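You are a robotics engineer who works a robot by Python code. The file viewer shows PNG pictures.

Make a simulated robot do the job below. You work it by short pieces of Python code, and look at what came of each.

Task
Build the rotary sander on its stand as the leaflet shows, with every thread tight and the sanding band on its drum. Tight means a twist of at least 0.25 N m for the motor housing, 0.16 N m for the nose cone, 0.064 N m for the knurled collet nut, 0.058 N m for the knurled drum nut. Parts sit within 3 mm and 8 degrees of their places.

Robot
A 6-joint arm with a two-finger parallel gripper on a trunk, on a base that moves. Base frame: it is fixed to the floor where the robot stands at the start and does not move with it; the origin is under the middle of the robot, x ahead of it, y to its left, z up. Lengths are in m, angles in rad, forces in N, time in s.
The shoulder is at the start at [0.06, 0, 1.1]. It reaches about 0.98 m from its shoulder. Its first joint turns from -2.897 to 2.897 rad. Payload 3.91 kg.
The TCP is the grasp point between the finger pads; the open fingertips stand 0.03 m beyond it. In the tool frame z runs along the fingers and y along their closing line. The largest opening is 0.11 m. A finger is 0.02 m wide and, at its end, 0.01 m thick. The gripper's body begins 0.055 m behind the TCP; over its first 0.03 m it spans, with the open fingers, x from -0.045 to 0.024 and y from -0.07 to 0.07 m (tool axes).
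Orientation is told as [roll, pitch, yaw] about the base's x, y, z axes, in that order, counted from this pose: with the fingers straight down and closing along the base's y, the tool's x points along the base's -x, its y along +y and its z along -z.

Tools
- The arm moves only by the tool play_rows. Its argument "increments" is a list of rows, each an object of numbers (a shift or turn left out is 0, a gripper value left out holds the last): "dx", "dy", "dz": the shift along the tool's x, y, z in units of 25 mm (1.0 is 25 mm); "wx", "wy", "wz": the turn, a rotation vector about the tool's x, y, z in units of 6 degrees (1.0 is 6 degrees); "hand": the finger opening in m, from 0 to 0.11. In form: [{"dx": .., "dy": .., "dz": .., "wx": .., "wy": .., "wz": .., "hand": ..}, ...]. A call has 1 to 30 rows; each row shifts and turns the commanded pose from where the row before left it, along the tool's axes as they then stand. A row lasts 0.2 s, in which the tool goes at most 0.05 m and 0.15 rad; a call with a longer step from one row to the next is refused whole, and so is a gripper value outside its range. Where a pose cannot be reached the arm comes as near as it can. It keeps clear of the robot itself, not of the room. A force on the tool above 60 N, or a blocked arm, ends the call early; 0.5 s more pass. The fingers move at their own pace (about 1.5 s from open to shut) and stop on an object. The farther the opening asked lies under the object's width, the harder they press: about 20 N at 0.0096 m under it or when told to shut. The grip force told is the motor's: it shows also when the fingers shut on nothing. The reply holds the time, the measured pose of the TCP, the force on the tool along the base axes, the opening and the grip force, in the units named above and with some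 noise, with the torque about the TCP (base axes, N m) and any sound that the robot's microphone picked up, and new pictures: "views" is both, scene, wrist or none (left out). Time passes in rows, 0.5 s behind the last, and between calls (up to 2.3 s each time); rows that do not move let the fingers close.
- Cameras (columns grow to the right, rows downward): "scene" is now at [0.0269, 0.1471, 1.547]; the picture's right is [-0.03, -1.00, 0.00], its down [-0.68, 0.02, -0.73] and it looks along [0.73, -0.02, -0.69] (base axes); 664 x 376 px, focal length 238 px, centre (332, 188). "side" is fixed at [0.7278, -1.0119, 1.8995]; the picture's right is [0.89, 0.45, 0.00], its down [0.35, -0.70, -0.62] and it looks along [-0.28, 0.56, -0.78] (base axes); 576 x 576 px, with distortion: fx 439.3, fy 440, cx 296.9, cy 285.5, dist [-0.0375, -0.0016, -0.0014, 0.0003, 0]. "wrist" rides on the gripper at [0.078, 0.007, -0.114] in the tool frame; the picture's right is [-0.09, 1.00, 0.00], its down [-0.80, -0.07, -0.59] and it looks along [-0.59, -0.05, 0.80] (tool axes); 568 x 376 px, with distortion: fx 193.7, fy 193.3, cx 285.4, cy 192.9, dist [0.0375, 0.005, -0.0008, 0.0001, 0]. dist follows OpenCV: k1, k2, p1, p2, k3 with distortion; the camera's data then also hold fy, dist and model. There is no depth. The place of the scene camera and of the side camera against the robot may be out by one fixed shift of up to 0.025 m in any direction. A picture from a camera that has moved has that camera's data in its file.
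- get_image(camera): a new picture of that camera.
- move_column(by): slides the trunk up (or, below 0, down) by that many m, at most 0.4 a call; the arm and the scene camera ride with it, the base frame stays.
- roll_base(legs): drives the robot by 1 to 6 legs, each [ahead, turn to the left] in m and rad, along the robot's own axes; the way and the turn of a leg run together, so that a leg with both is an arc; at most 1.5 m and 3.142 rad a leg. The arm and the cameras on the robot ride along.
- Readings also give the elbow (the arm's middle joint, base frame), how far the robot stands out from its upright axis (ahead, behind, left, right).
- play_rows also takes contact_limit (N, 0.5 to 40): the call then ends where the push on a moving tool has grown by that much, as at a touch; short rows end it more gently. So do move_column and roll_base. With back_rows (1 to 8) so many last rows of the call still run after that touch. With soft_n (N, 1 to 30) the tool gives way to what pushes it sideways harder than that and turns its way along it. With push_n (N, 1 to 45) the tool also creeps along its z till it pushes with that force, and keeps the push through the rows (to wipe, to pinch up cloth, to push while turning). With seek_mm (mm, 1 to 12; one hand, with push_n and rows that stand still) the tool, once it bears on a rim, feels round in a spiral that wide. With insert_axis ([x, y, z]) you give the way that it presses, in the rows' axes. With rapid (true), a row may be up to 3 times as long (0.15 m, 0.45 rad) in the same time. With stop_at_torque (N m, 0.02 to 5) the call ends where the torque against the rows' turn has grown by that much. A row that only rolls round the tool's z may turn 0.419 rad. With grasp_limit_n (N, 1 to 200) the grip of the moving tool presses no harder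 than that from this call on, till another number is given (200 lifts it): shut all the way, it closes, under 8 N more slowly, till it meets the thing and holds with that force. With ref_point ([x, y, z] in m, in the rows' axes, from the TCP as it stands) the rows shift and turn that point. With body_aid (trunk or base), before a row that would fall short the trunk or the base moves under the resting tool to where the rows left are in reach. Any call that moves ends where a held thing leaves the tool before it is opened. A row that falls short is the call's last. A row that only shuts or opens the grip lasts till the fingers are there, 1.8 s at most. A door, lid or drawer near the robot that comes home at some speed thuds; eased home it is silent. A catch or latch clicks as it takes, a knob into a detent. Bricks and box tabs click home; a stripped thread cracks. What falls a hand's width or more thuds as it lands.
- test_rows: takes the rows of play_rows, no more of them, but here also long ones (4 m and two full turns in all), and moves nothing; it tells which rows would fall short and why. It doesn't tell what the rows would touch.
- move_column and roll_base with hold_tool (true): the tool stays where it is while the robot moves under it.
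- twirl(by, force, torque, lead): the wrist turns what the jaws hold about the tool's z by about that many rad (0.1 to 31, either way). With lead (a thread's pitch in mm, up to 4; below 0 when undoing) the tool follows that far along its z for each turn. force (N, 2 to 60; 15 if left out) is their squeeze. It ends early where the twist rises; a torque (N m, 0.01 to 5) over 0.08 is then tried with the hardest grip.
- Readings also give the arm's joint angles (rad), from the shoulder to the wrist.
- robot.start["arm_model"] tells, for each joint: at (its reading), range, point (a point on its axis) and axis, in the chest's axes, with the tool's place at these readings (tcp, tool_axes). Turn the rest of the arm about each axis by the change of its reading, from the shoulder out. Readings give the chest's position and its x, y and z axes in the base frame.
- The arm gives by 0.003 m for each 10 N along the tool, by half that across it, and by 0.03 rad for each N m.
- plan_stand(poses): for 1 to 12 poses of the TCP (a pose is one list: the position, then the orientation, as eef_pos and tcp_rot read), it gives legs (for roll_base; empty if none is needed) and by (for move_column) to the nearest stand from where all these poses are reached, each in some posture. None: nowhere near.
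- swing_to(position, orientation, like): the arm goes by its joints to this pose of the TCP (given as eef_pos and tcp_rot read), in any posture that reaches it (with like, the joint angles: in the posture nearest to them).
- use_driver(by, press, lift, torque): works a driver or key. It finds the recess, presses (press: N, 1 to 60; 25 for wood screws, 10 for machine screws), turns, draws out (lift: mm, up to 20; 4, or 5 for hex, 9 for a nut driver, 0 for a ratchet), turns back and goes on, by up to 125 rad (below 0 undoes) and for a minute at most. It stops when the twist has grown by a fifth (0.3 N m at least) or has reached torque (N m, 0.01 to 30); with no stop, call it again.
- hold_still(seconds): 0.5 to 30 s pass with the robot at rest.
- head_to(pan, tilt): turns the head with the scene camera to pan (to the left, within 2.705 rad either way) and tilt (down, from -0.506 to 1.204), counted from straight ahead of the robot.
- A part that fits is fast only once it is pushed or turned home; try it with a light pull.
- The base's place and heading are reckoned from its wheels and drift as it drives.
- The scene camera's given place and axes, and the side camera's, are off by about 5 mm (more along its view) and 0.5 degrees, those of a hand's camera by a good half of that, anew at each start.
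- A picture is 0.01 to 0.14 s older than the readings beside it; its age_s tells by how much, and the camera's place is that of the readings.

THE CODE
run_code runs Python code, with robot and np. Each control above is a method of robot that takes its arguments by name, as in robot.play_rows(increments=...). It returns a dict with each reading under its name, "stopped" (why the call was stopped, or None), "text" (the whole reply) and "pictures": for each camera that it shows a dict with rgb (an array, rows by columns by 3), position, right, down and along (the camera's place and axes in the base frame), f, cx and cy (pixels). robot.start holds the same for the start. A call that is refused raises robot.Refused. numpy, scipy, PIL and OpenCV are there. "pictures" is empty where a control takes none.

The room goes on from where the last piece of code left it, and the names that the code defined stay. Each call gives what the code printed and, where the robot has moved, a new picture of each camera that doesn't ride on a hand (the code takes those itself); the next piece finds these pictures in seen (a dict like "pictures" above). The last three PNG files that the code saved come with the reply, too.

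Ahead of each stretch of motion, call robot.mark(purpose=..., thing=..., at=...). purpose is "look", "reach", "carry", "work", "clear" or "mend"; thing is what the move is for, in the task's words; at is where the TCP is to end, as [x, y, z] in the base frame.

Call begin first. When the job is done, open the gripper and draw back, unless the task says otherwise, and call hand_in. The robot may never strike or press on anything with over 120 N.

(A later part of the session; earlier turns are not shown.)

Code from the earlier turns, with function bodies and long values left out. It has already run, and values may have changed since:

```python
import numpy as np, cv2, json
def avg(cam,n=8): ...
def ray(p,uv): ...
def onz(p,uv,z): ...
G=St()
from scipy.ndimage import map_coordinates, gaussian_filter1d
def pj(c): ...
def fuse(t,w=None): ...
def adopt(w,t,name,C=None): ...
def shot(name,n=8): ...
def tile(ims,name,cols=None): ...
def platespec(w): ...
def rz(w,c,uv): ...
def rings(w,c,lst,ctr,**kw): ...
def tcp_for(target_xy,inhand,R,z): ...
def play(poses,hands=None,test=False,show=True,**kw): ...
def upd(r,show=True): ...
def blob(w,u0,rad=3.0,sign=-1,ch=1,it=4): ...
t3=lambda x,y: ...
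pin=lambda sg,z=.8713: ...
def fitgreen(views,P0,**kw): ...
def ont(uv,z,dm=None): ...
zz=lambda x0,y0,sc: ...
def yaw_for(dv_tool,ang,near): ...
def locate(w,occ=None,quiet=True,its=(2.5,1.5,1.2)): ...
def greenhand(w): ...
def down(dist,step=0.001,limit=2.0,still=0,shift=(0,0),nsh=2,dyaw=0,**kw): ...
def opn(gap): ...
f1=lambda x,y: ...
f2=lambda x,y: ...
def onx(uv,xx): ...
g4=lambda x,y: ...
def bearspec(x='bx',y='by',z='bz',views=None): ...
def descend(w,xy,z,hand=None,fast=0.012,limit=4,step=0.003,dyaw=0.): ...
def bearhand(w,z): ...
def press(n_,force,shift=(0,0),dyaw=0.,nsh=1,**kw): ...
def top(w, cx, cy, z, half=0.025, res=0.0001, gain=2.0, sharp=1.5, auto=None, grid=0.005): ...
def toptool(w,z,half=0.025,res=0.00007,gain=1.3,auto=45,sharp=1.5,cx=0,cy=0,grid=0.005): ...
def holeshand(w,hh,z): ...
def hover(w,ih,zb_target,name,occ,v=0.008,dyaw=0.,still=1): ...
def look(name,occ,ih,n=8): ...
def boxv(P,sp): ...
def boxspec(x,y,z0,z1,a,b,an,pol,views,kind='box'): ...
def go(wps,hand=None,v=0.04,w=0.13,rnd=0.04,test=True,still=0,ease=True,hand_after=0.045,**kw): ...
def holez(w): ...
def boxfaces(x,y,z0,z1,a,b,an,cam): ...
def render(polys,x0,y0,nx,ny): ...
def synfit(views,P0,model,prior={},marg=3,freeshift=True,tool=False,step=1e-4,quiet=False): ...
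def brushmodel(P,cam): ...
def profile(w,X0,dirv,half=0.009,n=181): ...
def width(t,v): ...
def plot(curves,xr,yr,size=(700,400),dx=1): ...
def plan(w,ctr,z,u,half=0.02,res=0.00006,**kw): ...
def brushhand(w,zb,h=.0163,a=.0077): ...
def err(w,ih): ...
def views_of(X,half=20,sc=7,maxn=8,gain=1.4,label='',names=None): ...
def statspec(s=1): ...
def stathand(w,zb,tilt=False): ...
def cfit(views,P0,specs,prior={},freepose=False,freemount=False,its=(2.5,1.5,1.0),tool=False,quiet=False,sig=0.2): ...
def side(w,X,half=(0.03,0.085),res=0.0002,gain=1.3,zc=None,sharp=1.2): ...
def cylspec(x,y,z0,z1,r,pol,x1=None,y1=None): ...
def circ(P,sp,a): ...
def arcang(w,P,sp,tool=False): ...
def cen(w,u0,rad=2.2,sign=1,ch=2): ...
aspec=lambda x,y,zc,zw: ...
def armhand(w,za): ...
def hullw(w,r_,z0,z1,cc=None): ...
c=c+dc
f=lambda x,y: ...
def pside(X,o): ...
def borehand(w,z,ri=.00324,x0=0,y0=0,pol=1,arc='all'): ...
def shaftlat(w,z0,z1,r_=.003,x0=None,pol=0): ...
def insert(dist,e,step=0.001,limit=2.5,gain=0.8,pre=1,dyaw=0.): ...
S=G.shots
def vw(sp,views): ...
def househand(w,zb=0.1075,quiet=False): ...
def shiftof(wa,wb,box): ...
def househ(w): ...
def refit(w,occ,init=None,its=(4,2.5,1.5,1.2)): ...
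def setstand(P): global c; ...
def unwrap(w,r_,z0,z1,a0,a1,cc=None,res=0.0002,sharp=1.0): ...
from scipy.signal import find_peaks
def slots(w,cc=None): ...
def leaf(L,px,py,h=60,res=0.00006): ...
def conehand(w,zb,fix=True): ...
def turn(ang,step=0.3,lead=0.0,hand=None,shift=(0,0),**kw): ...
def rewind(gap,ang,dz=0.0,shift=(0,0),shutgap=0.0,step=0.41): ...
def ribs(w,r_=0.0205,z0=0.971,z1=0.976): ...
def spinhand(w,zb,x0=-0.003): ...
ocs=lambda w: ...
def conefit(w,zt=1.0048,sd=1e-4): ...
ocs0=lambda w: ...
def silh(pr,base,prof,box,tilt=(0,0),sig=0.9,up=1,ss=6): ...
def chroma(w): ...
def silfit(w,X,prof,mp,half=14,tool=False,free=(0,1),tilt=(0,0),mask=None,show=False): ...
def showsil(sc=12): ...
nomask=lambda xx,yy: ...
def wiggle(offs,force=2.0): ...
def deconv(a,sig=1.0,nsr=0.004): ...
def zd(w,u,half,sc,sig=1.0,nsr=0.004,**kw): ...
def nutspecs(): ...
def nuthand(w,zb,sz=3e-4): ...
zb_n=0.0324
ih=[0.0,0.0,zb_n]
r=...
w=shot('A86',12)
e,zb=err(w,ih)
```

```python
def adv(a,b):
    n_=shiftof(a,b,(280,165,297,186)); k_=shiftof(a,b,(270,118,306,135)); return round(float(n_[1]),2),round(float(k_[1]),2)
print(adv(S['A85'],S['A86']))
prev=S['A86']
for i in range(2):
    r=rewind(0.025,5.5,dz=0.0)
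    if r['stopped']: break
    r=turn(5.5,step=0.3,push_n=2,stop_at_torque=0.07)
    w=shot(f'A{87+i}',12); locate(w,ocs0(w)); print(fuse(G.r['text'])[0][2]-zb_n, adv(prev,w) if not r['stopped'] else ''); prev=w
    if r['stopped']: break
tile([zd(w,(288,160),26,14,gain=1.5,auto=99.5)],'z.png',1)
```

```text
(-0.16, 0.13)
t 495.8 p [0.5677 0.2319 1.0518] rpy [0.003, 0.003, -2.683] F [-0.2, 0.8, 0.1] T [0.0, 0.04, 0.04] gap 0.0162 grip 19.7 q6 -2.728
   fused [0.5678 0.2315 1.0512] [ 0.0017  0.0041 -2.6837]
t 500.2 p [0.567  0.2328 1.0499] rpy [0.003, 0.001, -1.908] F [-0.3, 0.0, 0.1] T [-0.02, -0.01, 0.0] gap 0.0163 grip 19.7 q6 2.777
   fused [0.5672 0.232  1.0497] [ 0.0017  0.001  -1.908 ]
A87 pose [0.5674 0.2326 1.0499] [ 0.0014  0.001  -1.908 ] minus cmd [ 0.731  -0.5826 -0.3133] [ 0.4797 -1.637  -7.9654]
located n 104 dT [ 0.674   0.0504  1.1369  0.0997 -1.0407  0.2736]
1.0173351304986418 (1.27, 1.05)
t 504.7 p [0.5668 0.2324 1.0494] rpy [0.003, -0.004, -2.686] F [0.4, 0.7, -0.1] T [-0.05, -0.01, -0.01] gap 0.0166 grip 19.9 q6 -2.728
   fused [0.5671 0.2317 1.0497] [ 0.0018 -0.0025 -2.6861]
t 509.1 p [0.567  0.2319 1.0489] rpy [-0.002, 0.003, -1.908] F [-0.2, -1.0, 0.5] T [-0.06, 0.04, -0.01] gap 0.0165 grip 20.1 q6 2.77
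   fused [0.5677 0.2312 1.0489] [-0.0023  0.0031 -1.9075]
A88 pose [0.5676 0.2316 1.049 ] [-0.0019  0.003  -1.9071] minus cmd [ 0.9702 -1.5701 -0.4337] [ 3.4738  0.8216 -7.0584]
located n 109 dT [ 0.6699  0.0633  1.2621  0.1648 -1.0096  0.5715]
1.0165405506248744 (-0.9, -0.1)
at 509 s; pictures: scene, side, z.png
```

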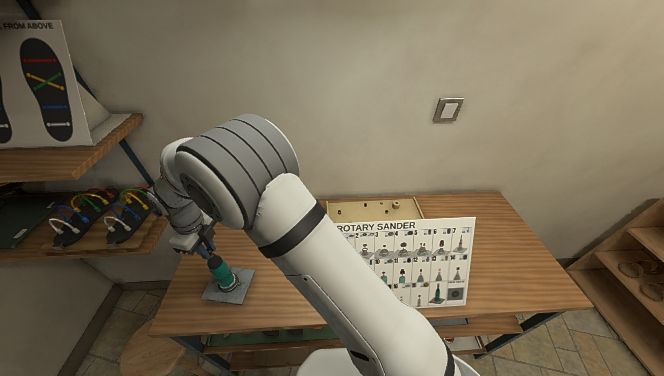

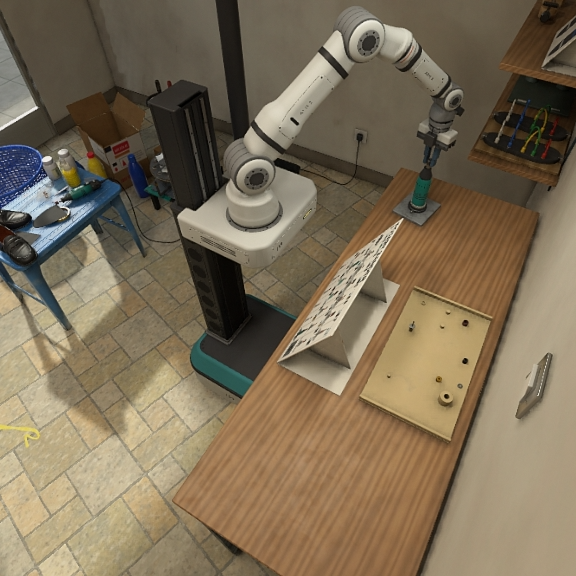

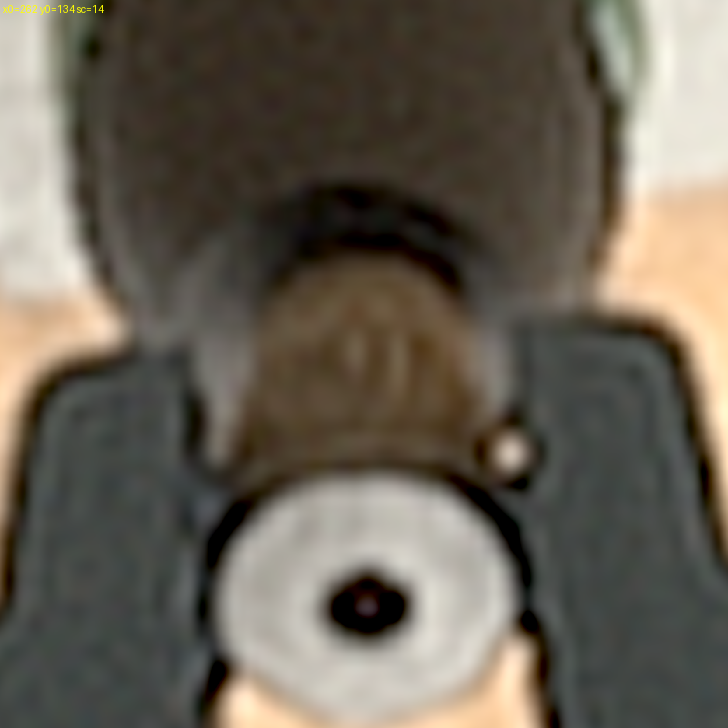

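```python
r=rewind(0.025,5.5,dz=0.0)
if not r['stopped']: r=turn(5.5,step=0.3,push_n=2,stop_at_torque=0.07)
w=shot('A89',12); locate(w,ocs0(w)); print(fuse(G.r['text'])[0][2]-zb_n, adv(prev,w) if not r['stopped'] else ''); prev=w
tile([zd(w,(288,160),26,14,gain=1.5,auto=99.5)],'z.png',1)
```

```text
t 513.2 p [0.5671 0.2329 1.05  ] rpy [0.001, 0.002, -2.688] F [1.2, 0.0, -0.4] T [0.02, 0.0, 0.01] gap 0.0166 grip 19.9 q6 -2.726
   fused [0.5676 0.2318 1.0487] [ 0.0001  0.002  -2.6887]
t 517.5 p [0.5666 0.2332 1.0497] rpy [0.002, -0.003, -1.911] F [0.2, 0.4, 0.4] T [0.04, -0.04, 0.05] gap 0.0165 grip 20.3 q6 2.78
   fused [0.567  0.2322 1.0482] [ 0.0008 -0.0017 -1.911 ]
A89 pose [0.5671 0.2324 1.0482] [ 0.0011 -0.0018 -1.9108] minus cmd [ 0.4392 -0.8113 -0.8138] [ -2.0448  -0.4975 -10.8076]
located n 108 dT [ 0.7272  0.1469  1.3175  0.2775 -1.0885  0.84  ]
1.015847458527578 (1.81, 0.39)
at 517 s; pictures: scene, side, z.png
```

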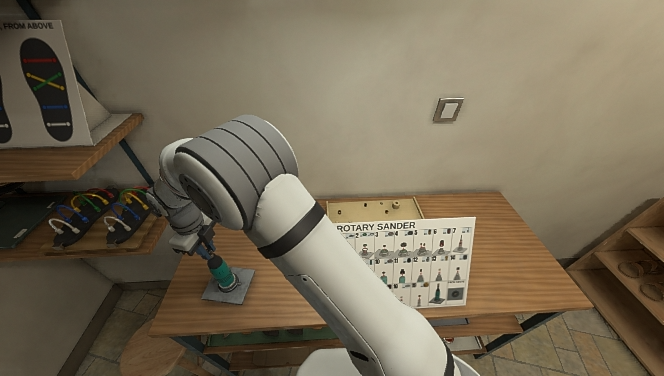

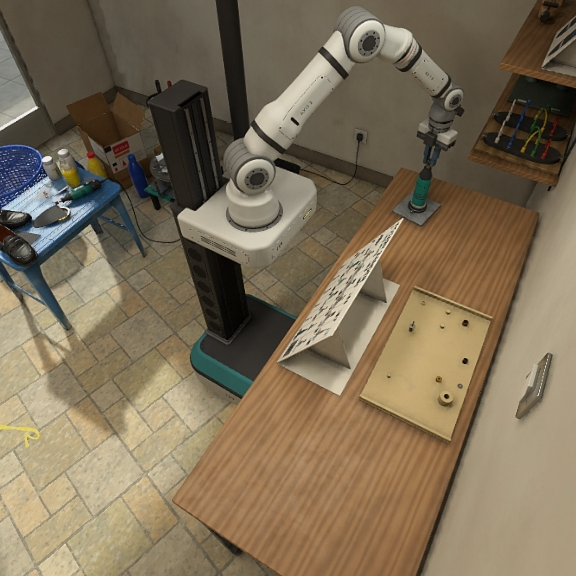

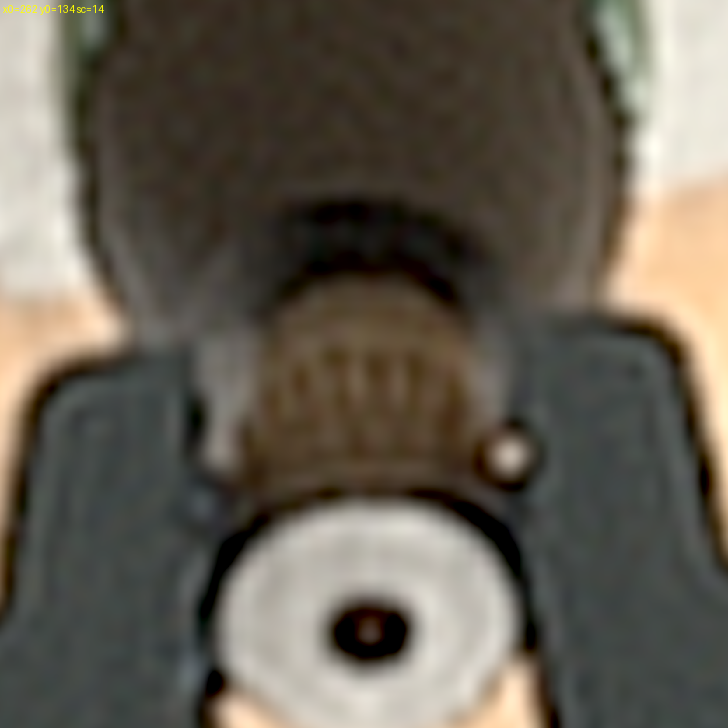

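```python
def colprof(w,x0,x1,y0,y1,n=10):
    a=deconv(w['rgbf'],1.0,0.01); ys=np.arange(y0,y1,1/n); xs=np.arange(x0,x1,0.5)
    return ys,np.stack([np.mean([map_coordinates(a[...,k],[ys,x+0*ys+(ys-160)*0.05],order=3) for x in xs],0) for k in range(3)],1)
for k in ['A84','A85','A86','A87','A88','A89']:
    v=S[k]; ys,pf=colprof(v,286.5,289.6,140,190); g=pf.sum(1)
    # bore centre: darkest blob in the top face
    m=(ys>171)&(ys<186); t=np.clip(np.percentile(g[m],85)*0.6-g[m],0,None); yb_=(ys[m]*t).sum()/t.sum()
    m=(ys>148)&(ys<158); gr=gaussian_filter1d(pf[:,0],5,order=1); ye=ys[m][gr[m].argmax()]
    az=v['T'][1][:,0]; 
    # spindle bottom edge fixes the axis along the view; then the nut's top height
    Xe=onz(v,np.array([287.5,ye]),1.007); axis=Xe[:2]-0.007*az[:2]
    o,d=ray(v,np.array([288.5,yb_])); tt=((axis-o[:2])@az[:2])/(d[:2]@az[:2]); 
    o2,d2=ray(v,np.array([288.5,yb_])); t2=((c+G.tgt-o2[:2])@az[:2])/(d2[:2]@az[:2])
    print(k,round(yb_,2),round(ye,2),'axis off',round(((axis-c-G.tgt)@az[:2])*1e3,2),'top z by spindle',round((o+tt*d)[2],4),'by plate',round((o2+t2*d2)[2],4))
tile([zd(S[k],(288,163),(16,24),12,gain=1.5,auto=99.5) for k in ['A85','A86','A87','A88','A89']],'z.png',5)
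```

```text
A84 176.44 150.8 axis off 0.13 top z by spindle 1.0386 by plate 1.0384
A85 176.69 150.8 axis off 0.37 top z by spindle 1.0384 by plate 1.0378
A86 176.51 151.2 axis off 0.09 top z by spindle 1.0374 by plate 1.0372
A87 177.77 152.6 axis off 0.3 top z by spindle 1.0367 by plate 1.0362
A88 176.86 152.1 axis off 0.37 top z by spindle 1.036 by plate 1.0354
A89 178.71 153.6 axis off -0.21 top z by spindle 1.036 by plate 1.0364
at 517 s; pictures: z.png
```

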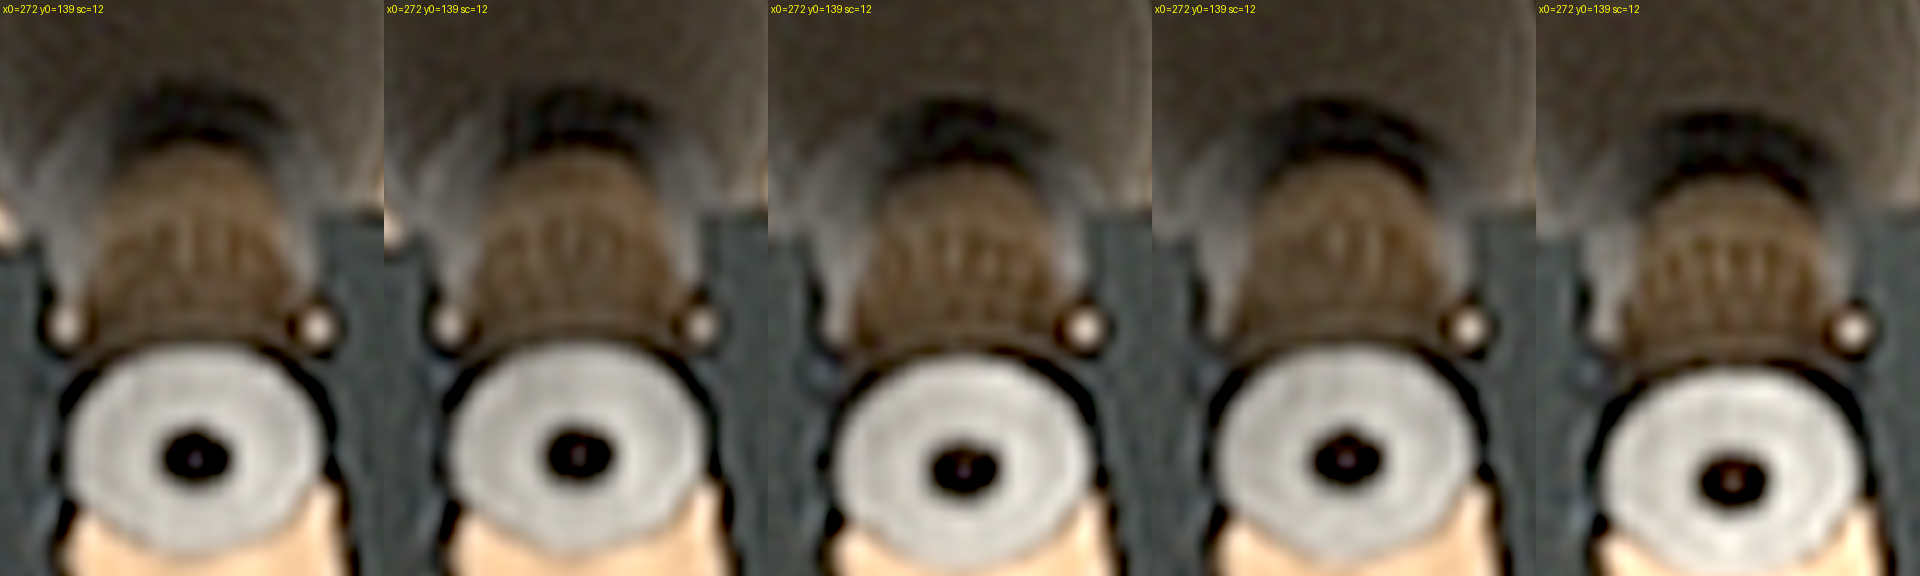

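```python
w0=adopt(avg('wrist',24),G.r['text'],'A89b',G.C.copy())
r=turn(0.11,step=0.04)
w=shot('A90',24)
def knurl(w,y0=159.5,y1=163):
    a=deconv(w['rgbf'],1.0,0.004).sum(2); xs=np.arange(280,295.5,0.1)
    v=np.mean([map_coordinates(a,[y+0*xs+0.018*(xs-287.6)**2,xs],order=3) for y in np.arange(y0,y1,0.5)],0); return xs,v-gaussian_filter1d(v,15)
for v in (w0,w):
    xs,k_=knurl(v); print(np.round(xs[find_peaks(k_,prominence=3)[0]],1))
tile([zd(v,(288,163),(14,14),22,gain=1.3,auto=90) for v in (w0,w)],'z.png',2)
```

```text
t 518.3 p [0.567  0.2332 1.0497] rpy [0.0, -0.001, -2.017] F [-0.6, 0.9, 0.4] T [0.01, -0.01, 0.02] gap 0.0165 grip 19.4 q6 2.885
   fused [0.5673 0.2322 1.0484] [-0.0001 -0.0015 -2.0164]
A90 pose [0.5675 0.2324 1.0481] [ 0.0004 -0.0015 -2.0165] minus cmd [ 0.8643 -0.7589 -0.8748] [-1.5121  0.3061 -6.5396]
[282.  284.3 287.  289.9 292.4]
[281.9 284.4 287.  289.9 292.3]
at 518 s; pictures: scene, side, z.png
```

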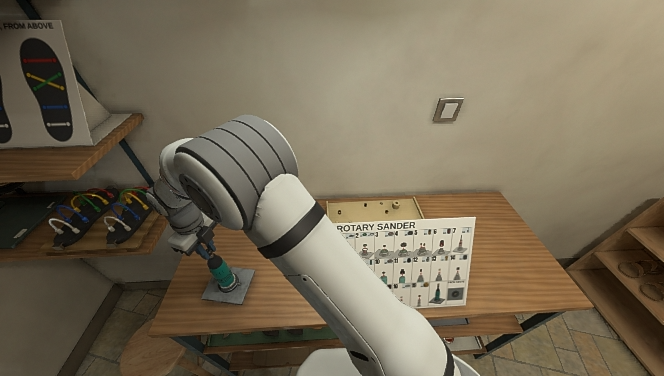

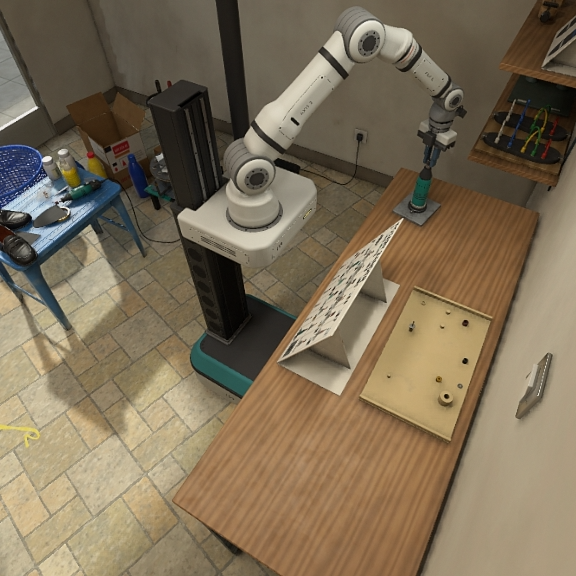

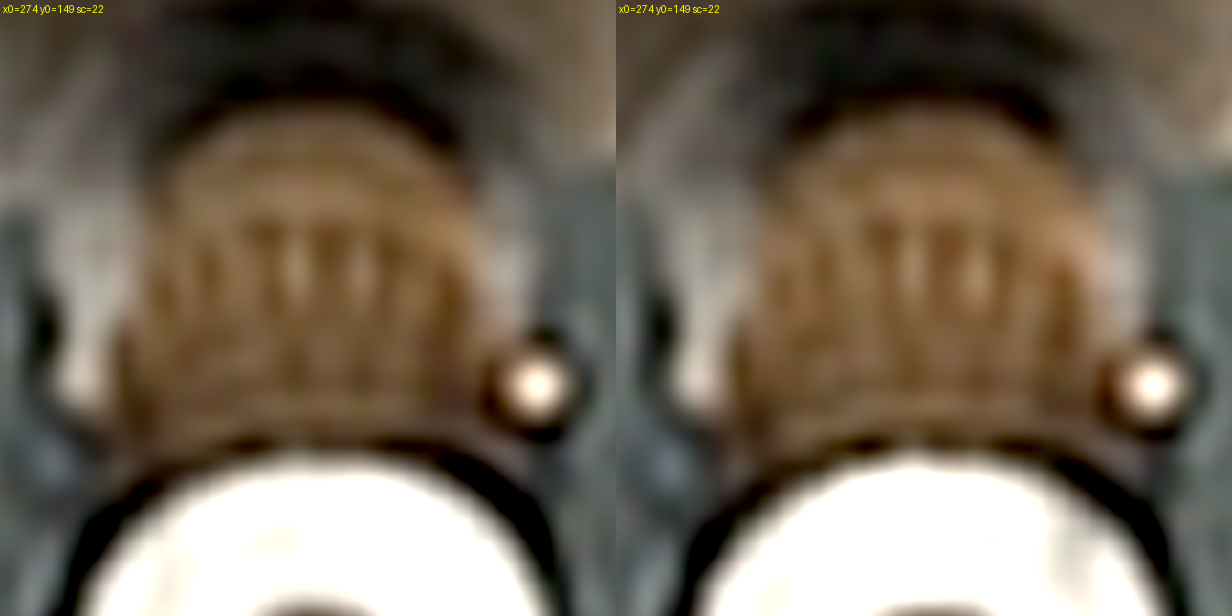

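```python
def nutz(v):
    ys,pf=colprof(v,286.0,290.1,140,190,n=20); g=pf.sum(1)
    m=(ys>171)&(ys<186); t=np.clip(np.percentile(g[m],85)*0.6-g[m],0,None); yb_=(ys[m]*t).sum()/t.sum()
    m=(ys>148)&(ys<158); gr=gaussian_filter1d(pf[:,0],10,order=1); ye=ys[m][gr[m].argmax()]
    m=(ys>164)&(ys<174); gr=gaussian_filter1d(g,10,order=1); yt=ys[m][gr[m].argmax()]
    az=v['T'][1][:,0]; Xe=onz(v,np.array([287.5,ye]),1.007); axis=Xe[:2]-0.007*az[:2]; out=[]
    for yy,rr in ((yb_,0),(yt,0.0075)):
        o,d=ray(v,np.array([288.5,yy])); tt=((axis+rr*az[:2]-o[:2])@az[:2])/(d[:2]@az[:2]); out.append(round(float((o+tt*d)[2])*1e3,2))
    return out
locate(S['A89b'],ocs0(S['A89b'])); locate(S['A90'],ocs0(S['A90']))
for k in ['A85','A86','A87','A88','A89','A89b','A90']: print(k,nutz(S[k]))
r=rewind(0.025,5.6,dz=0.001)
if not r['stopped']: r=turn(5.5,step=0.3,push_n=2,stop_at_torque=0.07)
w=shot('A91',24); locate(w,ocs0(w)); print(nutz(w))
tile([zd(w,(288,160),26,14,gain=1.5,auto=99.5)],'z.png',1)
```

```text
located n 109 dT [ 0.7244  0.1001  1.3225  0.2048 -1.0815  0.8645]
located n 109 dT [ 0.7034 -0.0434  1.28   -0.0858 -1.0151  1.2512]
A85 [1038.22, 1037.88]
A86 [1037.34, 1036.95]
A87 [1036.51, 1036.04]
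A88 [1035.99, 1035.65]
A89 [1036.03, 1035.72]
A89b [1036.03, 1035.72]
A90 [1036.01, 1035.63]
t 522.7 p [0.5671 0.2331 1.0502] rpy [0.003, 0.005, -2.7] F [-0.1, 1.0, 0.3] T [0.01, 0.03, -0.01] gap 0.0162 grip 20.2 q6 -2.712
   fused [0.5674 0.2321 1.0487] [ 0.0013  0.0034 -2.7009]
t 527.0 p [0.567  0.2326 1.0502] rpy [-0.001, 0.003, -1.918] F [0.0, 0.4, 0.9] T [0.0, -0.01, 0.03] gap 0.0161 grip 20.2 q6 2.784
   fused [0.5672 0.2317 1.0488] [-0.0019  0.0019 -1.9183]
A91 pose [0.5672 0.2318 1.0489] [-0.0014  0.002  -1.9187] minus cmd [ 0.5273 -1.4127 -1.1094] [ 2.3257  0.6662 -8.7209]
located n 106 dT [ 0.9369  0.1305  1.299   0.2776 -1.4313  0.6854]
[1035.89, 1035.02]
at 527 s; pictures: scene, side, z.png
```

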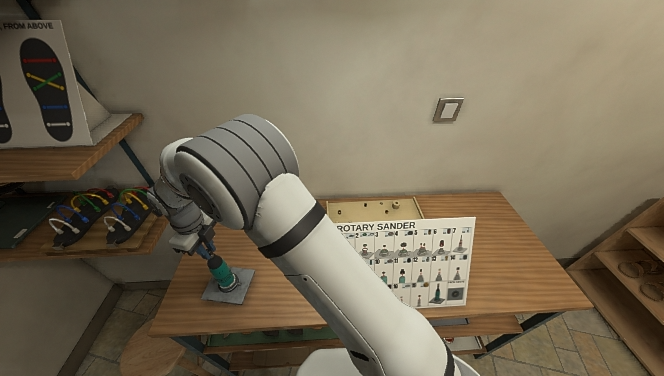

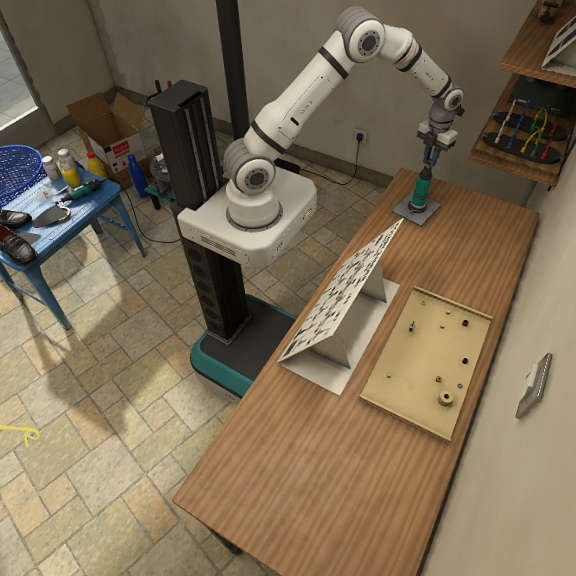

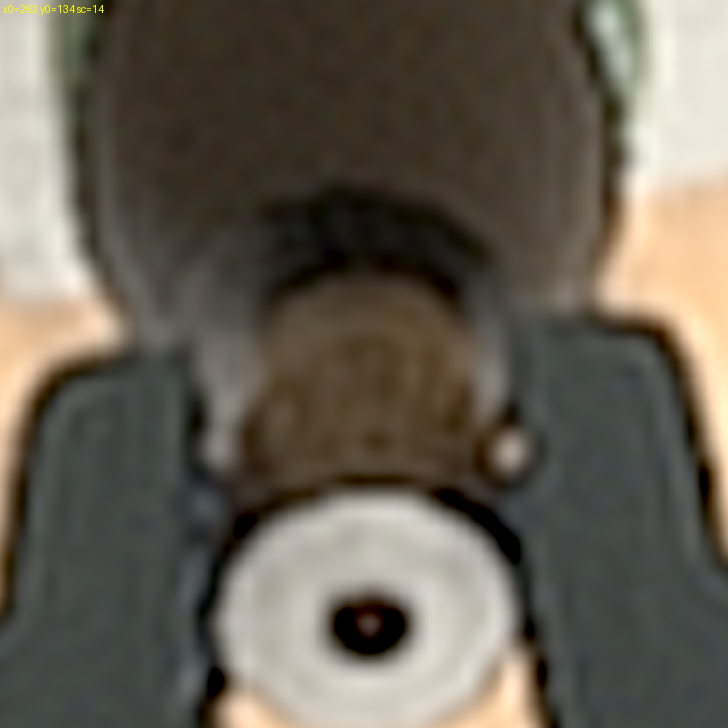

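```python
import re
for t in G.log:
    g=lambda k:(re.search(k+r': (\[.*?\]|[-\d.]+)',t) or [0,None])[1]
    F=eval(g('mean force') or g('wrist_force')); p=eval(g('eef_pos'))
    if p[1]>0.1 and (F[2]>2.0 or 'stopped' in t): print(g('time'),p,F,g('finger_gap'),[l[:60] for l in t.split('\n') if l.startswith(('stopped','heard'))])
```

```text
34.9 [0.5504, 0.2097, 0.8801] [0.0, 0.1, 1.7] 0.0505 ['stopped in row 15: the force on the tool changed by as much ']
51.4 [0.554, 0.21, 0.8945] [0.5, 0.2, -0.2] 0.0374 ['stopped in row 12: the force on the tool changed by as much ']
65.4 [0.5518, 0.21, 0.8993] [-0.4, -0.2, 0.6] 0.0179 ['stopped in row 8: the force on the tool changed by as much a']
66.5 [0.5521, 0.2096, 0.8993] [-1.84, 1.53, 2.9] 0.0179 []
82.1 [0.553, 0.2095, 0.9006] [0.0, 0.2, 0.9] 0.0379 ['stopped in row 10: the force on the tool changed by as much ']
83.1 [0.5527, 0.2096, 0.9006] [1.1, -1.23, 7.28] 0.0379 []
94.3 [0.5517, 0.2106, 0.9064] [0.1, 1.2, 1.3] 0.0374 ['stopped in row 8: the force on the tool changed by as much a']
110.0 [0.5498, 0.2204, 0.924] [-0.3, 0.7, 0.4] 0.007 ['stopped in row 3: the force on the tool changed by as much a']
113.5 [0.5495, 0.2208, 0.9147] [0.0, -0.2, 1.1] 0.007 ['stopped in row 14: the force on the tool changed by as much ']
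130.6 [0.5551, 0.1986, 0.9165] [0.0, -1.4, 1.2] 0.0067 ['stopped in row 13: the force on the tool changed by as much ']
150.4 [0.551, 0.2101, 0.9409] [0.3, 0.3, -1.6] 0.0378 ['stopped in row 16: the force on the tool changed by as much ']
173.5 [0.5525, 0.2092, 0.9998] [0.2, 0.5, -2.3] 0.0058 ['stopped in row 28: the force on the tool changed by as much ']
196.0 [0.5514, 0.208, 0.9774] [0.6, 0.4, 1.6] 0.0361 ['stopped in row 7: the force on the tool changed by as much a']
197.3 [0.5517, 0.2076, 0.9774] [-0.3, -0.36, 6.52] 0.0361 []
220.3 [0.5516, 0.2098, 0.9704] [-0.4, 2.8, -1.7] 0.0463 ['stopped in row 8: the force on the tool changed by as much a']
346.2 [0.5366, 0.218, 0.9703] [-0.71, -0.08, 0.56] 0.0 ['stopped: the grip shut on nothing']
359.7 [0.5671, 0.2321, 0.9679] [-0.3, -1.1, 0.1] 0.0455 ['stopped in row 7: the torque grew by the amount asked; the c']
381.2 [0.5659, 0.2337, 1.003] [-0.2, -0.3, 1.4] 0.0174 ['stopped in row 9: the force on the tool changed by as much a']
400.6 [0.5667, 0.2321, 1.0041] [-1.9, 1.2, -0.1] 0.0402 ['stopped in row 11: the force on the tool changed by as much ']
421.3 [0.5669, 0.2322, 1.0] [0.3, -0.8, 0.6] 0.0395 ['stopped in row 7: the torque grew by the amount asked; the c']
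438.8 [0.5677, 0.2283, 1.0476] [0.1, 0.1, 0.8] 0.009 ['stopped in row 13: the force on the tool changed by as much ']
439.9 [0.5678, 0.2286, 1.0479] [-0.12, -0.22, 5.82] 0.009 ['heard: snap']
453.7 [0.5655, 0.2329, 1.0644] [-0.5, -0.7, 0.9] 0.0077 ['stopped in row 4: the force on the tool changed by as much a']
455.2 [0.5663, 0.2323, 1.065] [-0.6, 0.8, 1.8] 0.0077 ['stopped in row 5: the force on the tool changed by as much a']
461.1 [0.5663, 0.2342, 1.0571] [-0.4, 0.4, 0.8] 0.0077 ['stopped in row 9: the force on the tool changed by as much a']
478.7 [0.5671, 0.2313, 1.0529] [-0.3, -0.9, 1.5] 0.0167 ['stopped in row 20: the force on the tool changed by as much ']
at 527 s; pictures: none, as the robot has not moved
```

```python
robot.mark(purpose="work", thing="knurled collet nut", at=[c[0],c[1],1.0505])
r=down(-0.002,step=0.0007,limit=4,still=3)
w=shot('A92',16); locate(w,ocs0(w)); print(nutz(w), adv(S['A91'],w))
tile([zd(v,(288,160),26,12,gain=1.5,auto=99.5) for v in (S['A91'],w)],'z.png',2)
```

```text
t 528.4 p [0.5671 0.2329 1.0502] rpy [-0.001, 0.001, -1.918] F [0.2, 0.07, -1.95] T [0.03, 0.01, -0.03] gap 0.0161 grip 19.8 q6 2.782
   fused [0.5672 0.2318 1.0487] [-0.0022  0.0004 -1.9171]
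A92 pose [0.5672 0.2319 1.0489] [-0.0016  0.0006 -1.9175] minus cmd [ 0.5516 -1.2517 -3.1609] [ 1.1381  1.3042 -7.4503]
located n 107 dT [ 0.975   0.208   1.3737  0.3991 -1.4886  0.4445]
[1036.07, 1035.21] (0.01, 0.24)
at 528 s; pictures: scene, side, z.png
```

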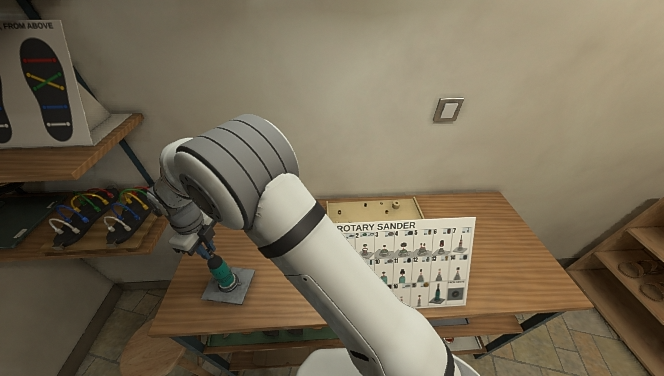

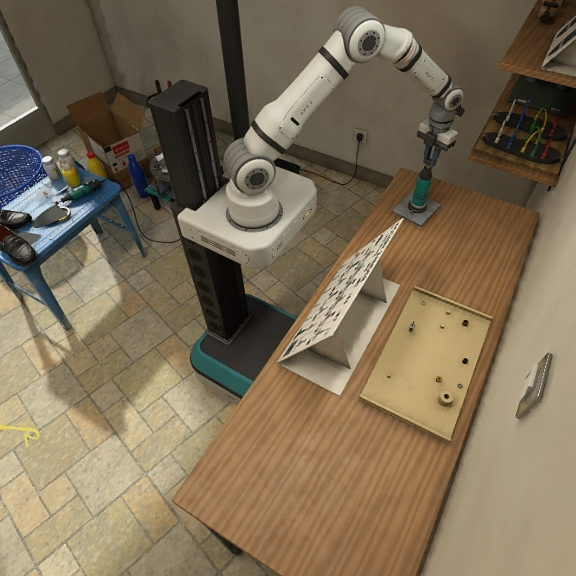

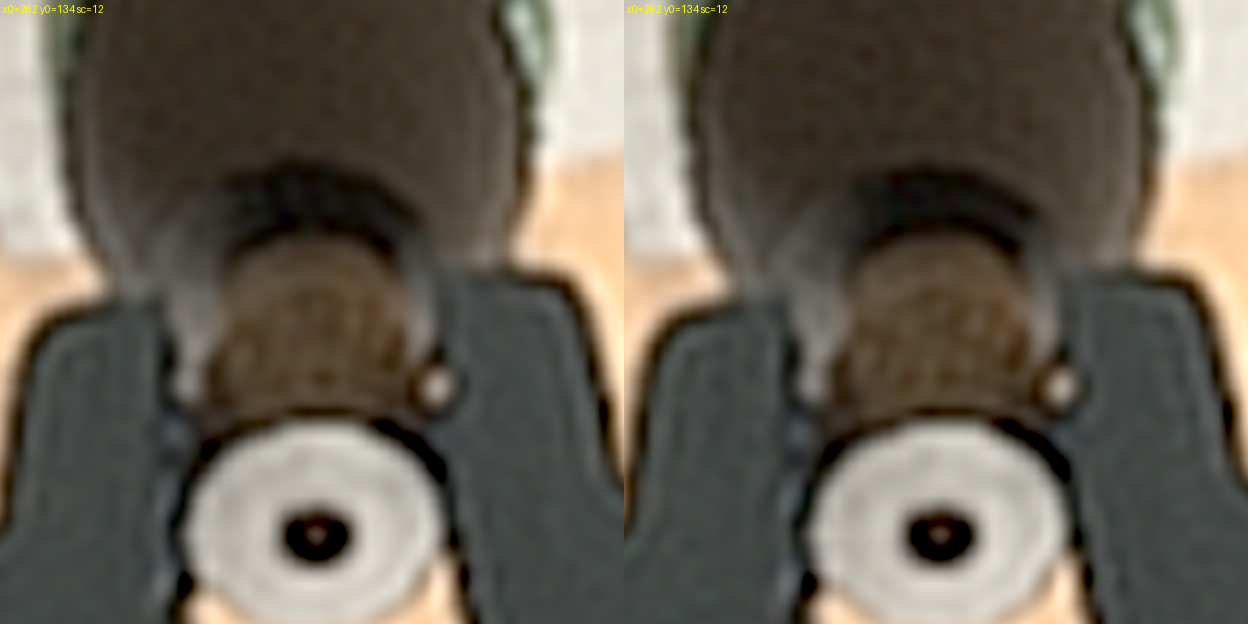

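```python
for t in G.log:
    g=lambda k:(re.search(k+r': (\[.*?\]|[-\d.]+)',t) or [0,None])[1]
    if 140<float(g('time'))<182: print(g('time'),g('eef_pos'),g('wrist_force'),g('mean force'),g('ft_torque'),g('finger_gap'))
```

```text
140.6 [0.7907, -0.4659, 0.8873] [-1.5, -1.0, 0.6] [-0.04, -0.35, 0.33] [0.04, -0.01, -0.01] 0.0379
145.6 [0.5521, 0.2083, 0.9692] [0.5, 1.2, -2.0] None [-0.01, 0.03, 0.04] 0.0378
146.6 [0.5521, 0.2109, 0.9533] [0.3, -0.4, -1.6] None [0.01, 0.03, 0.01] 0.0378
150.4 [0.551, 0.2101, 0.9409] [0.3, 0.3, -1.6] None [-0.01, 0.03, 0.01] 0.0378
151.4 [0.5504, 0.2101, 0.9404] [0.1, -0.7, -0.2] [0.31, -0.07, -0.29] [0.0, -0.02, 0.03] 0.0465
156.1 [0.8489, -0.4401, 1.0136] [0.2, 0.3, 0.0] None [-0.01, -0.03, -0.02] 0.0218
158.8 [0.8494, -0.4407, 0.9597] [0.2, -0.5, 0.9] None [0.01, -0.04, 0.0] 0.0158
159.5 [0.8481, -0.4396, 0.9603] [0.3, 0.3, 0.9] [0.08, 0.09, 0.03] [0.01, 0.07, -0.01] 0.0058
161.2 [0.8491, -0.4397, 0.989] [-0.1, -0.1, -2.5] None [-0.02, 0.01, -0.05] 0.0058
165.9 [0.552, 0.21, 1.0841] [0.1, -0.2, -1.9] [-0.18, 0.41, -2.08] [-0.01, 0.0, 0.01] 0.0058
167.4 [0.5528, 0.2088, 1.0408] [-0.6, -1.0, -0.9] [-0.07, 0.24, -1.61] [0.04, -0.01, 0.0] 0.0058
173.5 [0.5525, 0.2092, 0.9998] [0.2, 0.5, -2.3] None [0.0, 0.02, 0.0] 0.0058
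174.2 [0.5523, 0.2104, 0.999] [-0.3, -0.6, -0.7] [0.17, 0.07, -0.21] [-0.01, 0.01, -0.04] 0.0185
179.2 [0.7273, -0.479, 0.8834] [0.1, -0.4, -0.2] None [0.01, 0.0, 0.02] 0.0505
180.8 [0.7282, -0.4789, 0.8601] [0.5, 0.2, -0.6] None [-0.02, 0.01, 0.0] 0.0458
181.6 [0.7284, -0.479, 0.8597] [-0.3, 0.4, 0.8] [-0.31, -0.01, 0.3] [0.01, 0.01, -0.02] 0.0361
at 528 s; pictures: none, as the robot has not moved
```

```python
r=down(-0.0015,step=0.0005,limit=3,still=3)
w=shot('A93',16); locate(w,ocs0(w)); print(nutz(w), adv(S['A92'],w))
tile([zd(v,(288,160),26,12,gain=1.5,auto=99.5) for v in (S['A92'],w)],'z.png',2)
```

```text
t 529.8 p [0.5678 0.2334 1.0509] rpy [-0.001, 0.001, -1.918] F [-0.52, 0.12, -1.66] T [-0.02, 0.04, 0.01] gap 0.0161 grip 20.4 q6 2.782
   fused [0.5677 0.2323 1.051 ] [-0.002   0.001  -1.9171]
A93 pose [0.5675 0.2321 1.0511] [-0.0015  0.0008 -1.9172] minus cmd [ 0.871  -1.0407 -2.4729] [ 1.281   1.1327 -7.229 ]
located n 109 dT [ 0.8589  0.2788  1.2984  0.4988 -1.3371  0.0946]
[1037.21, 1036.26] (-0.02, -0.26)
at 530 s; pictures: scene, side, z.png
```

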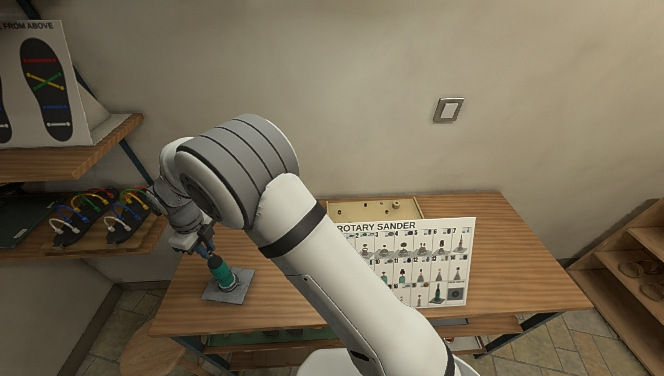

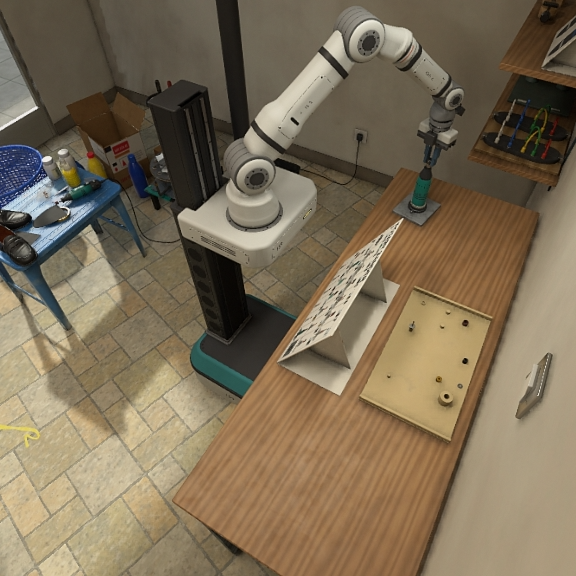

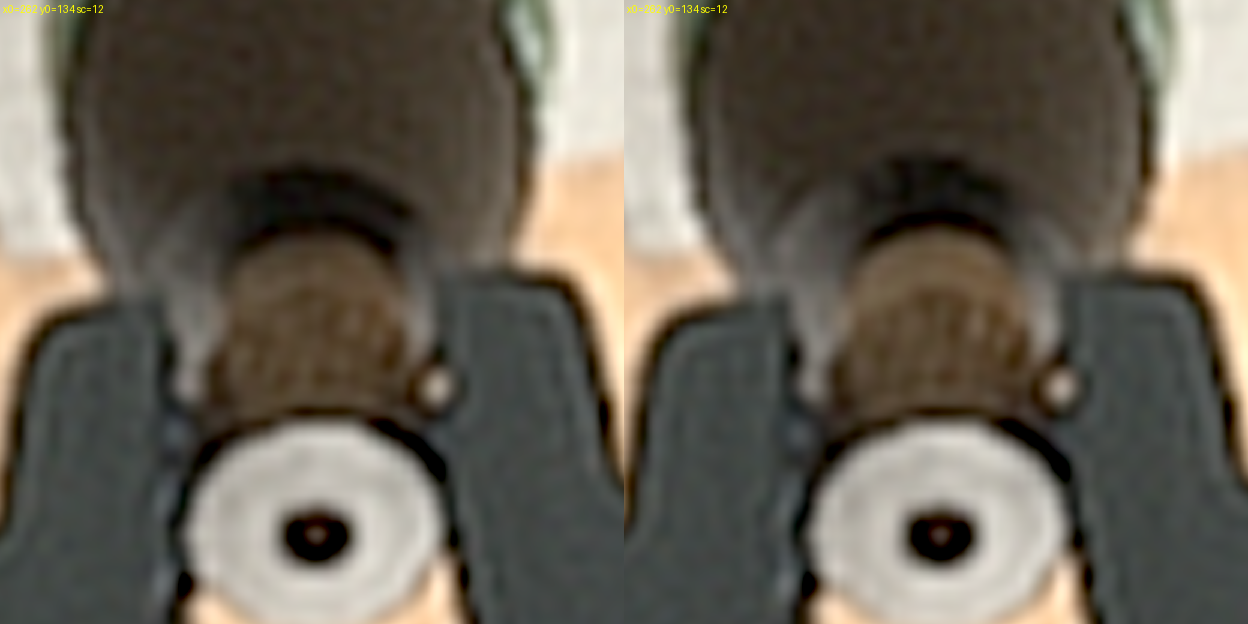

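```python
robot.mark(purpose="mend", thing="armature", at=[c[0],c[1],1.048])
r=down(0.003,step=0.001,limit=5)
r=press(8,12)
w=shot('A94',16); locate(w,ocs0(w)); print(nutz(w), adv(S['A91'],w))
tile([zd(v,(288,160),26,12,gain=1.5,auto=99.5) for v in (S['A91'],w)],'z.png',2)
```

```text
t 530.6 p [0.5671 0.2319 1.0499] rpy [-0.001, 0.003, -1.918] F [0.3, 0.6, 1.0] T [-0.01, 0.01, -0.01] gap 0.0161 grip 19.6 q6 2.782
   fused [0.5673 0.2315 1.0487] [-0.002   0.0018 -1.9171]
t 532.5 p [0.5667 0.2328 1.0455] rpy [0.001, 0.005, -1.918] F [0.09, 0.19, 9.37] T [-0.02, -0.01, 0.0] gap 0.0167 grip 19.5 q6 2.784
   fused [0.5676 0.2322 1.0448] [-0.0001  0.0053 -1.9183]
A94 pose [0.5672 0.2326 1.0448] [ 0.0002  0.0053 -1.9182] minus cmd [ 0.589  -0.6104 -1.9493] [ 4.9374 -1.9754 -8.2418]
located n 108 dT [ 0.5088 -0.2174  1.3179 -0.2726 -0.738   0.6687]
[1034.37, 1035.08] (2.42, 1.57)
at 533 s; pictures: scene, side, z.png
```

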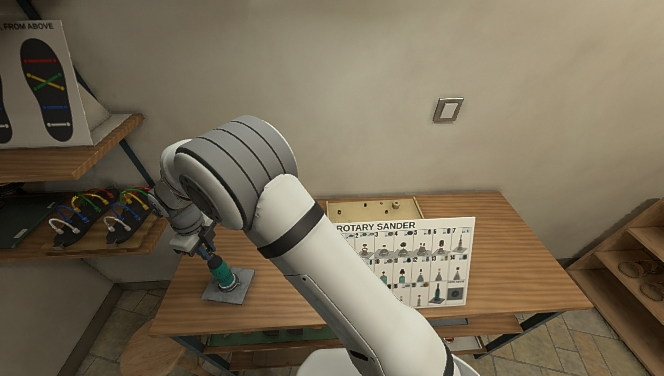

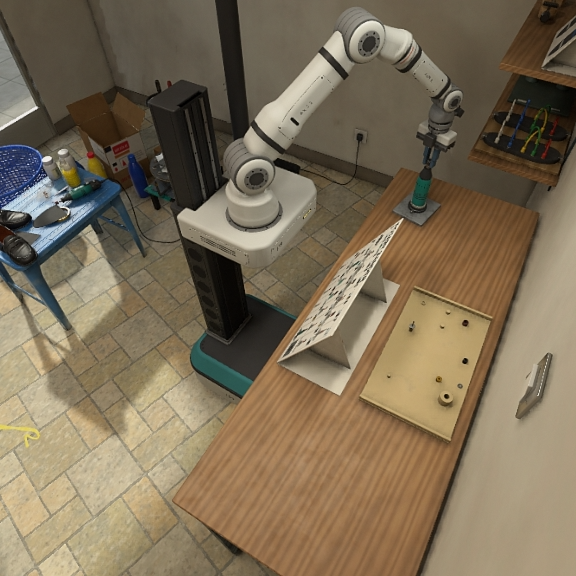

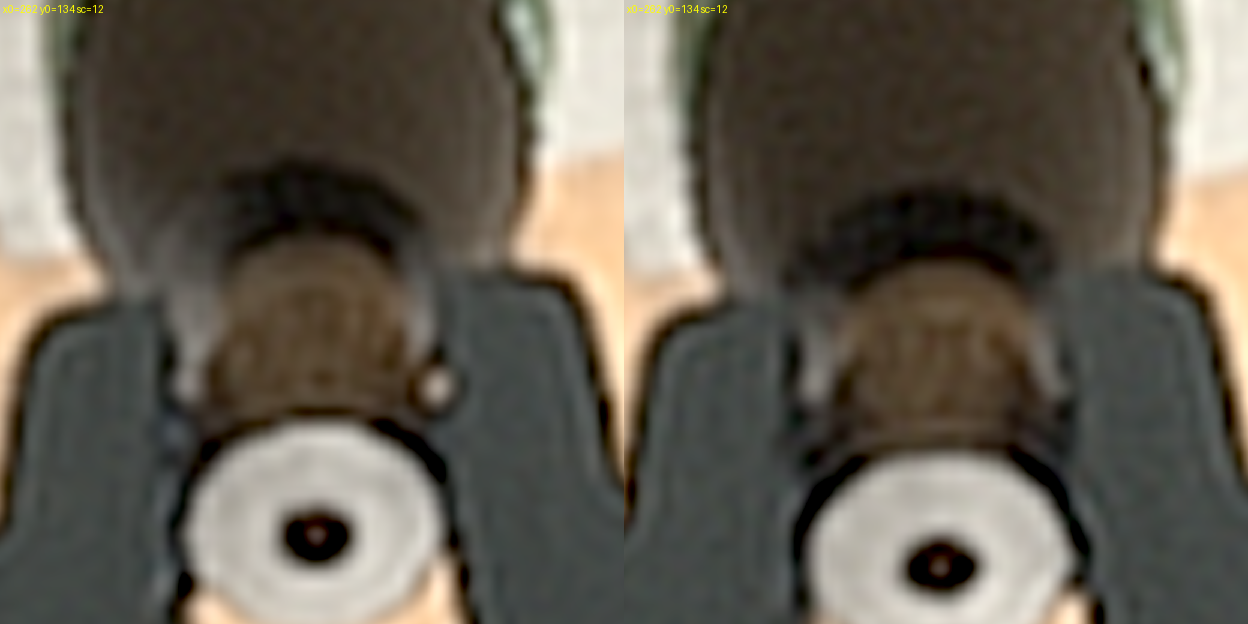

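```python
p=G.C[:3,3].copy(); R=G.C[:3,:3].copy()
r=play([(p+[0,0,0.003],R),(p+[0,0,0.003],R)],[None,0.024]); z_=fuse(G.r['text'])[0][2]; G.C[2,3]=z_+0.0008
p=G.C[:3,3].copy(); top_=np.array([p[0],p[1],1.035+0.03+0.005])
r=play([(p+(top_-p)*t,R) for t in (0.3,0.7,1.0,1.0)],[None,None,None,0.004])
r=down(0.008,step=0.001,limit=3)
z1=fuse(G.r['text'])[0][2]; wa=shot('A95',8)
r=press(8,20)
wb=shot('A96',8); print('sank',(z1-fuse(G.r['text'])[0][2])*1e3, shiftof(wa,wb,(270,112,306,140)))
tile([zd(v,(288,140),30,10,gain=1.5,auto=99.5) for v in (wa,wb)],'z.png',2)
```

```text
t 533.4 p [0.5669 0.2321 1.0431] rpy [0.001, 0.003, -1.918] F [0.0, 0.0, 0.6] T [0.01, -0.03, -0.01] gap 0.024 grip 0.1 q6 2.784
   fused [0.5671 0.2313 1.0433] [-0.0007  0.003  -1.9183]
t 535.1 p [0.5656 0.232  1.0696] rpy [0.001, 0.005, -1.918] F [-0.4, 0.1, -0.1] T [-0.03, 0.01, 0.01] gap 0.0041 grip 0.1 q6 2.784
   fused [0.5663 0.2311 1.0699] [-0.0005  0.0044 -1.9183]
t 537.1 p [0.5666 0.2308 1.0654] rpy [0.001, 0.005, -1.918] F [-0.7, -0.5, 1.3] T [-0.01, 0.01, -0.01] gap 0.0041 grip 0.0 q6 2.784
   >> stopped in row 8: the force on the tool changed by as much as was asked; the commanded pose now lies on the row's line, as far along as the tool got
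   fused [0.5672 0.2312 1.0661] [-0.0001  0.0055 -1.9183]
A95 pose [0.5672 0.2312 1.0659] [ 0.      0.0048 -1.9181] minus cmd [ 0.6034 -1.9427 -0.3211] [ 4.474  -1.6351 -8.1408]
t 539.0 p [0.566  0.2329 1.0649] rpy [0.003, 0.008, -1.917] F [-0.21, 0.01, 17.11] T [-0.03, 0.05, 0.03] gap 0.0041 grip 0.0 q6 2.784
   fused [0.5662 0.2319 1.0649] [ 0.0016  0.0087 -1.9179]
A96 pose [0.5666 0.232  1.0649] [ 0.0021  0.0088 -1.9177] minus cmd [-0.023  -1.2139 -0.1215] [ 7.5932 -4.949  -7.7538]
sank 1.1937676778177586 [0.27 0.16 0.95]
at 539 s; pictures: scene, side, z.png
```

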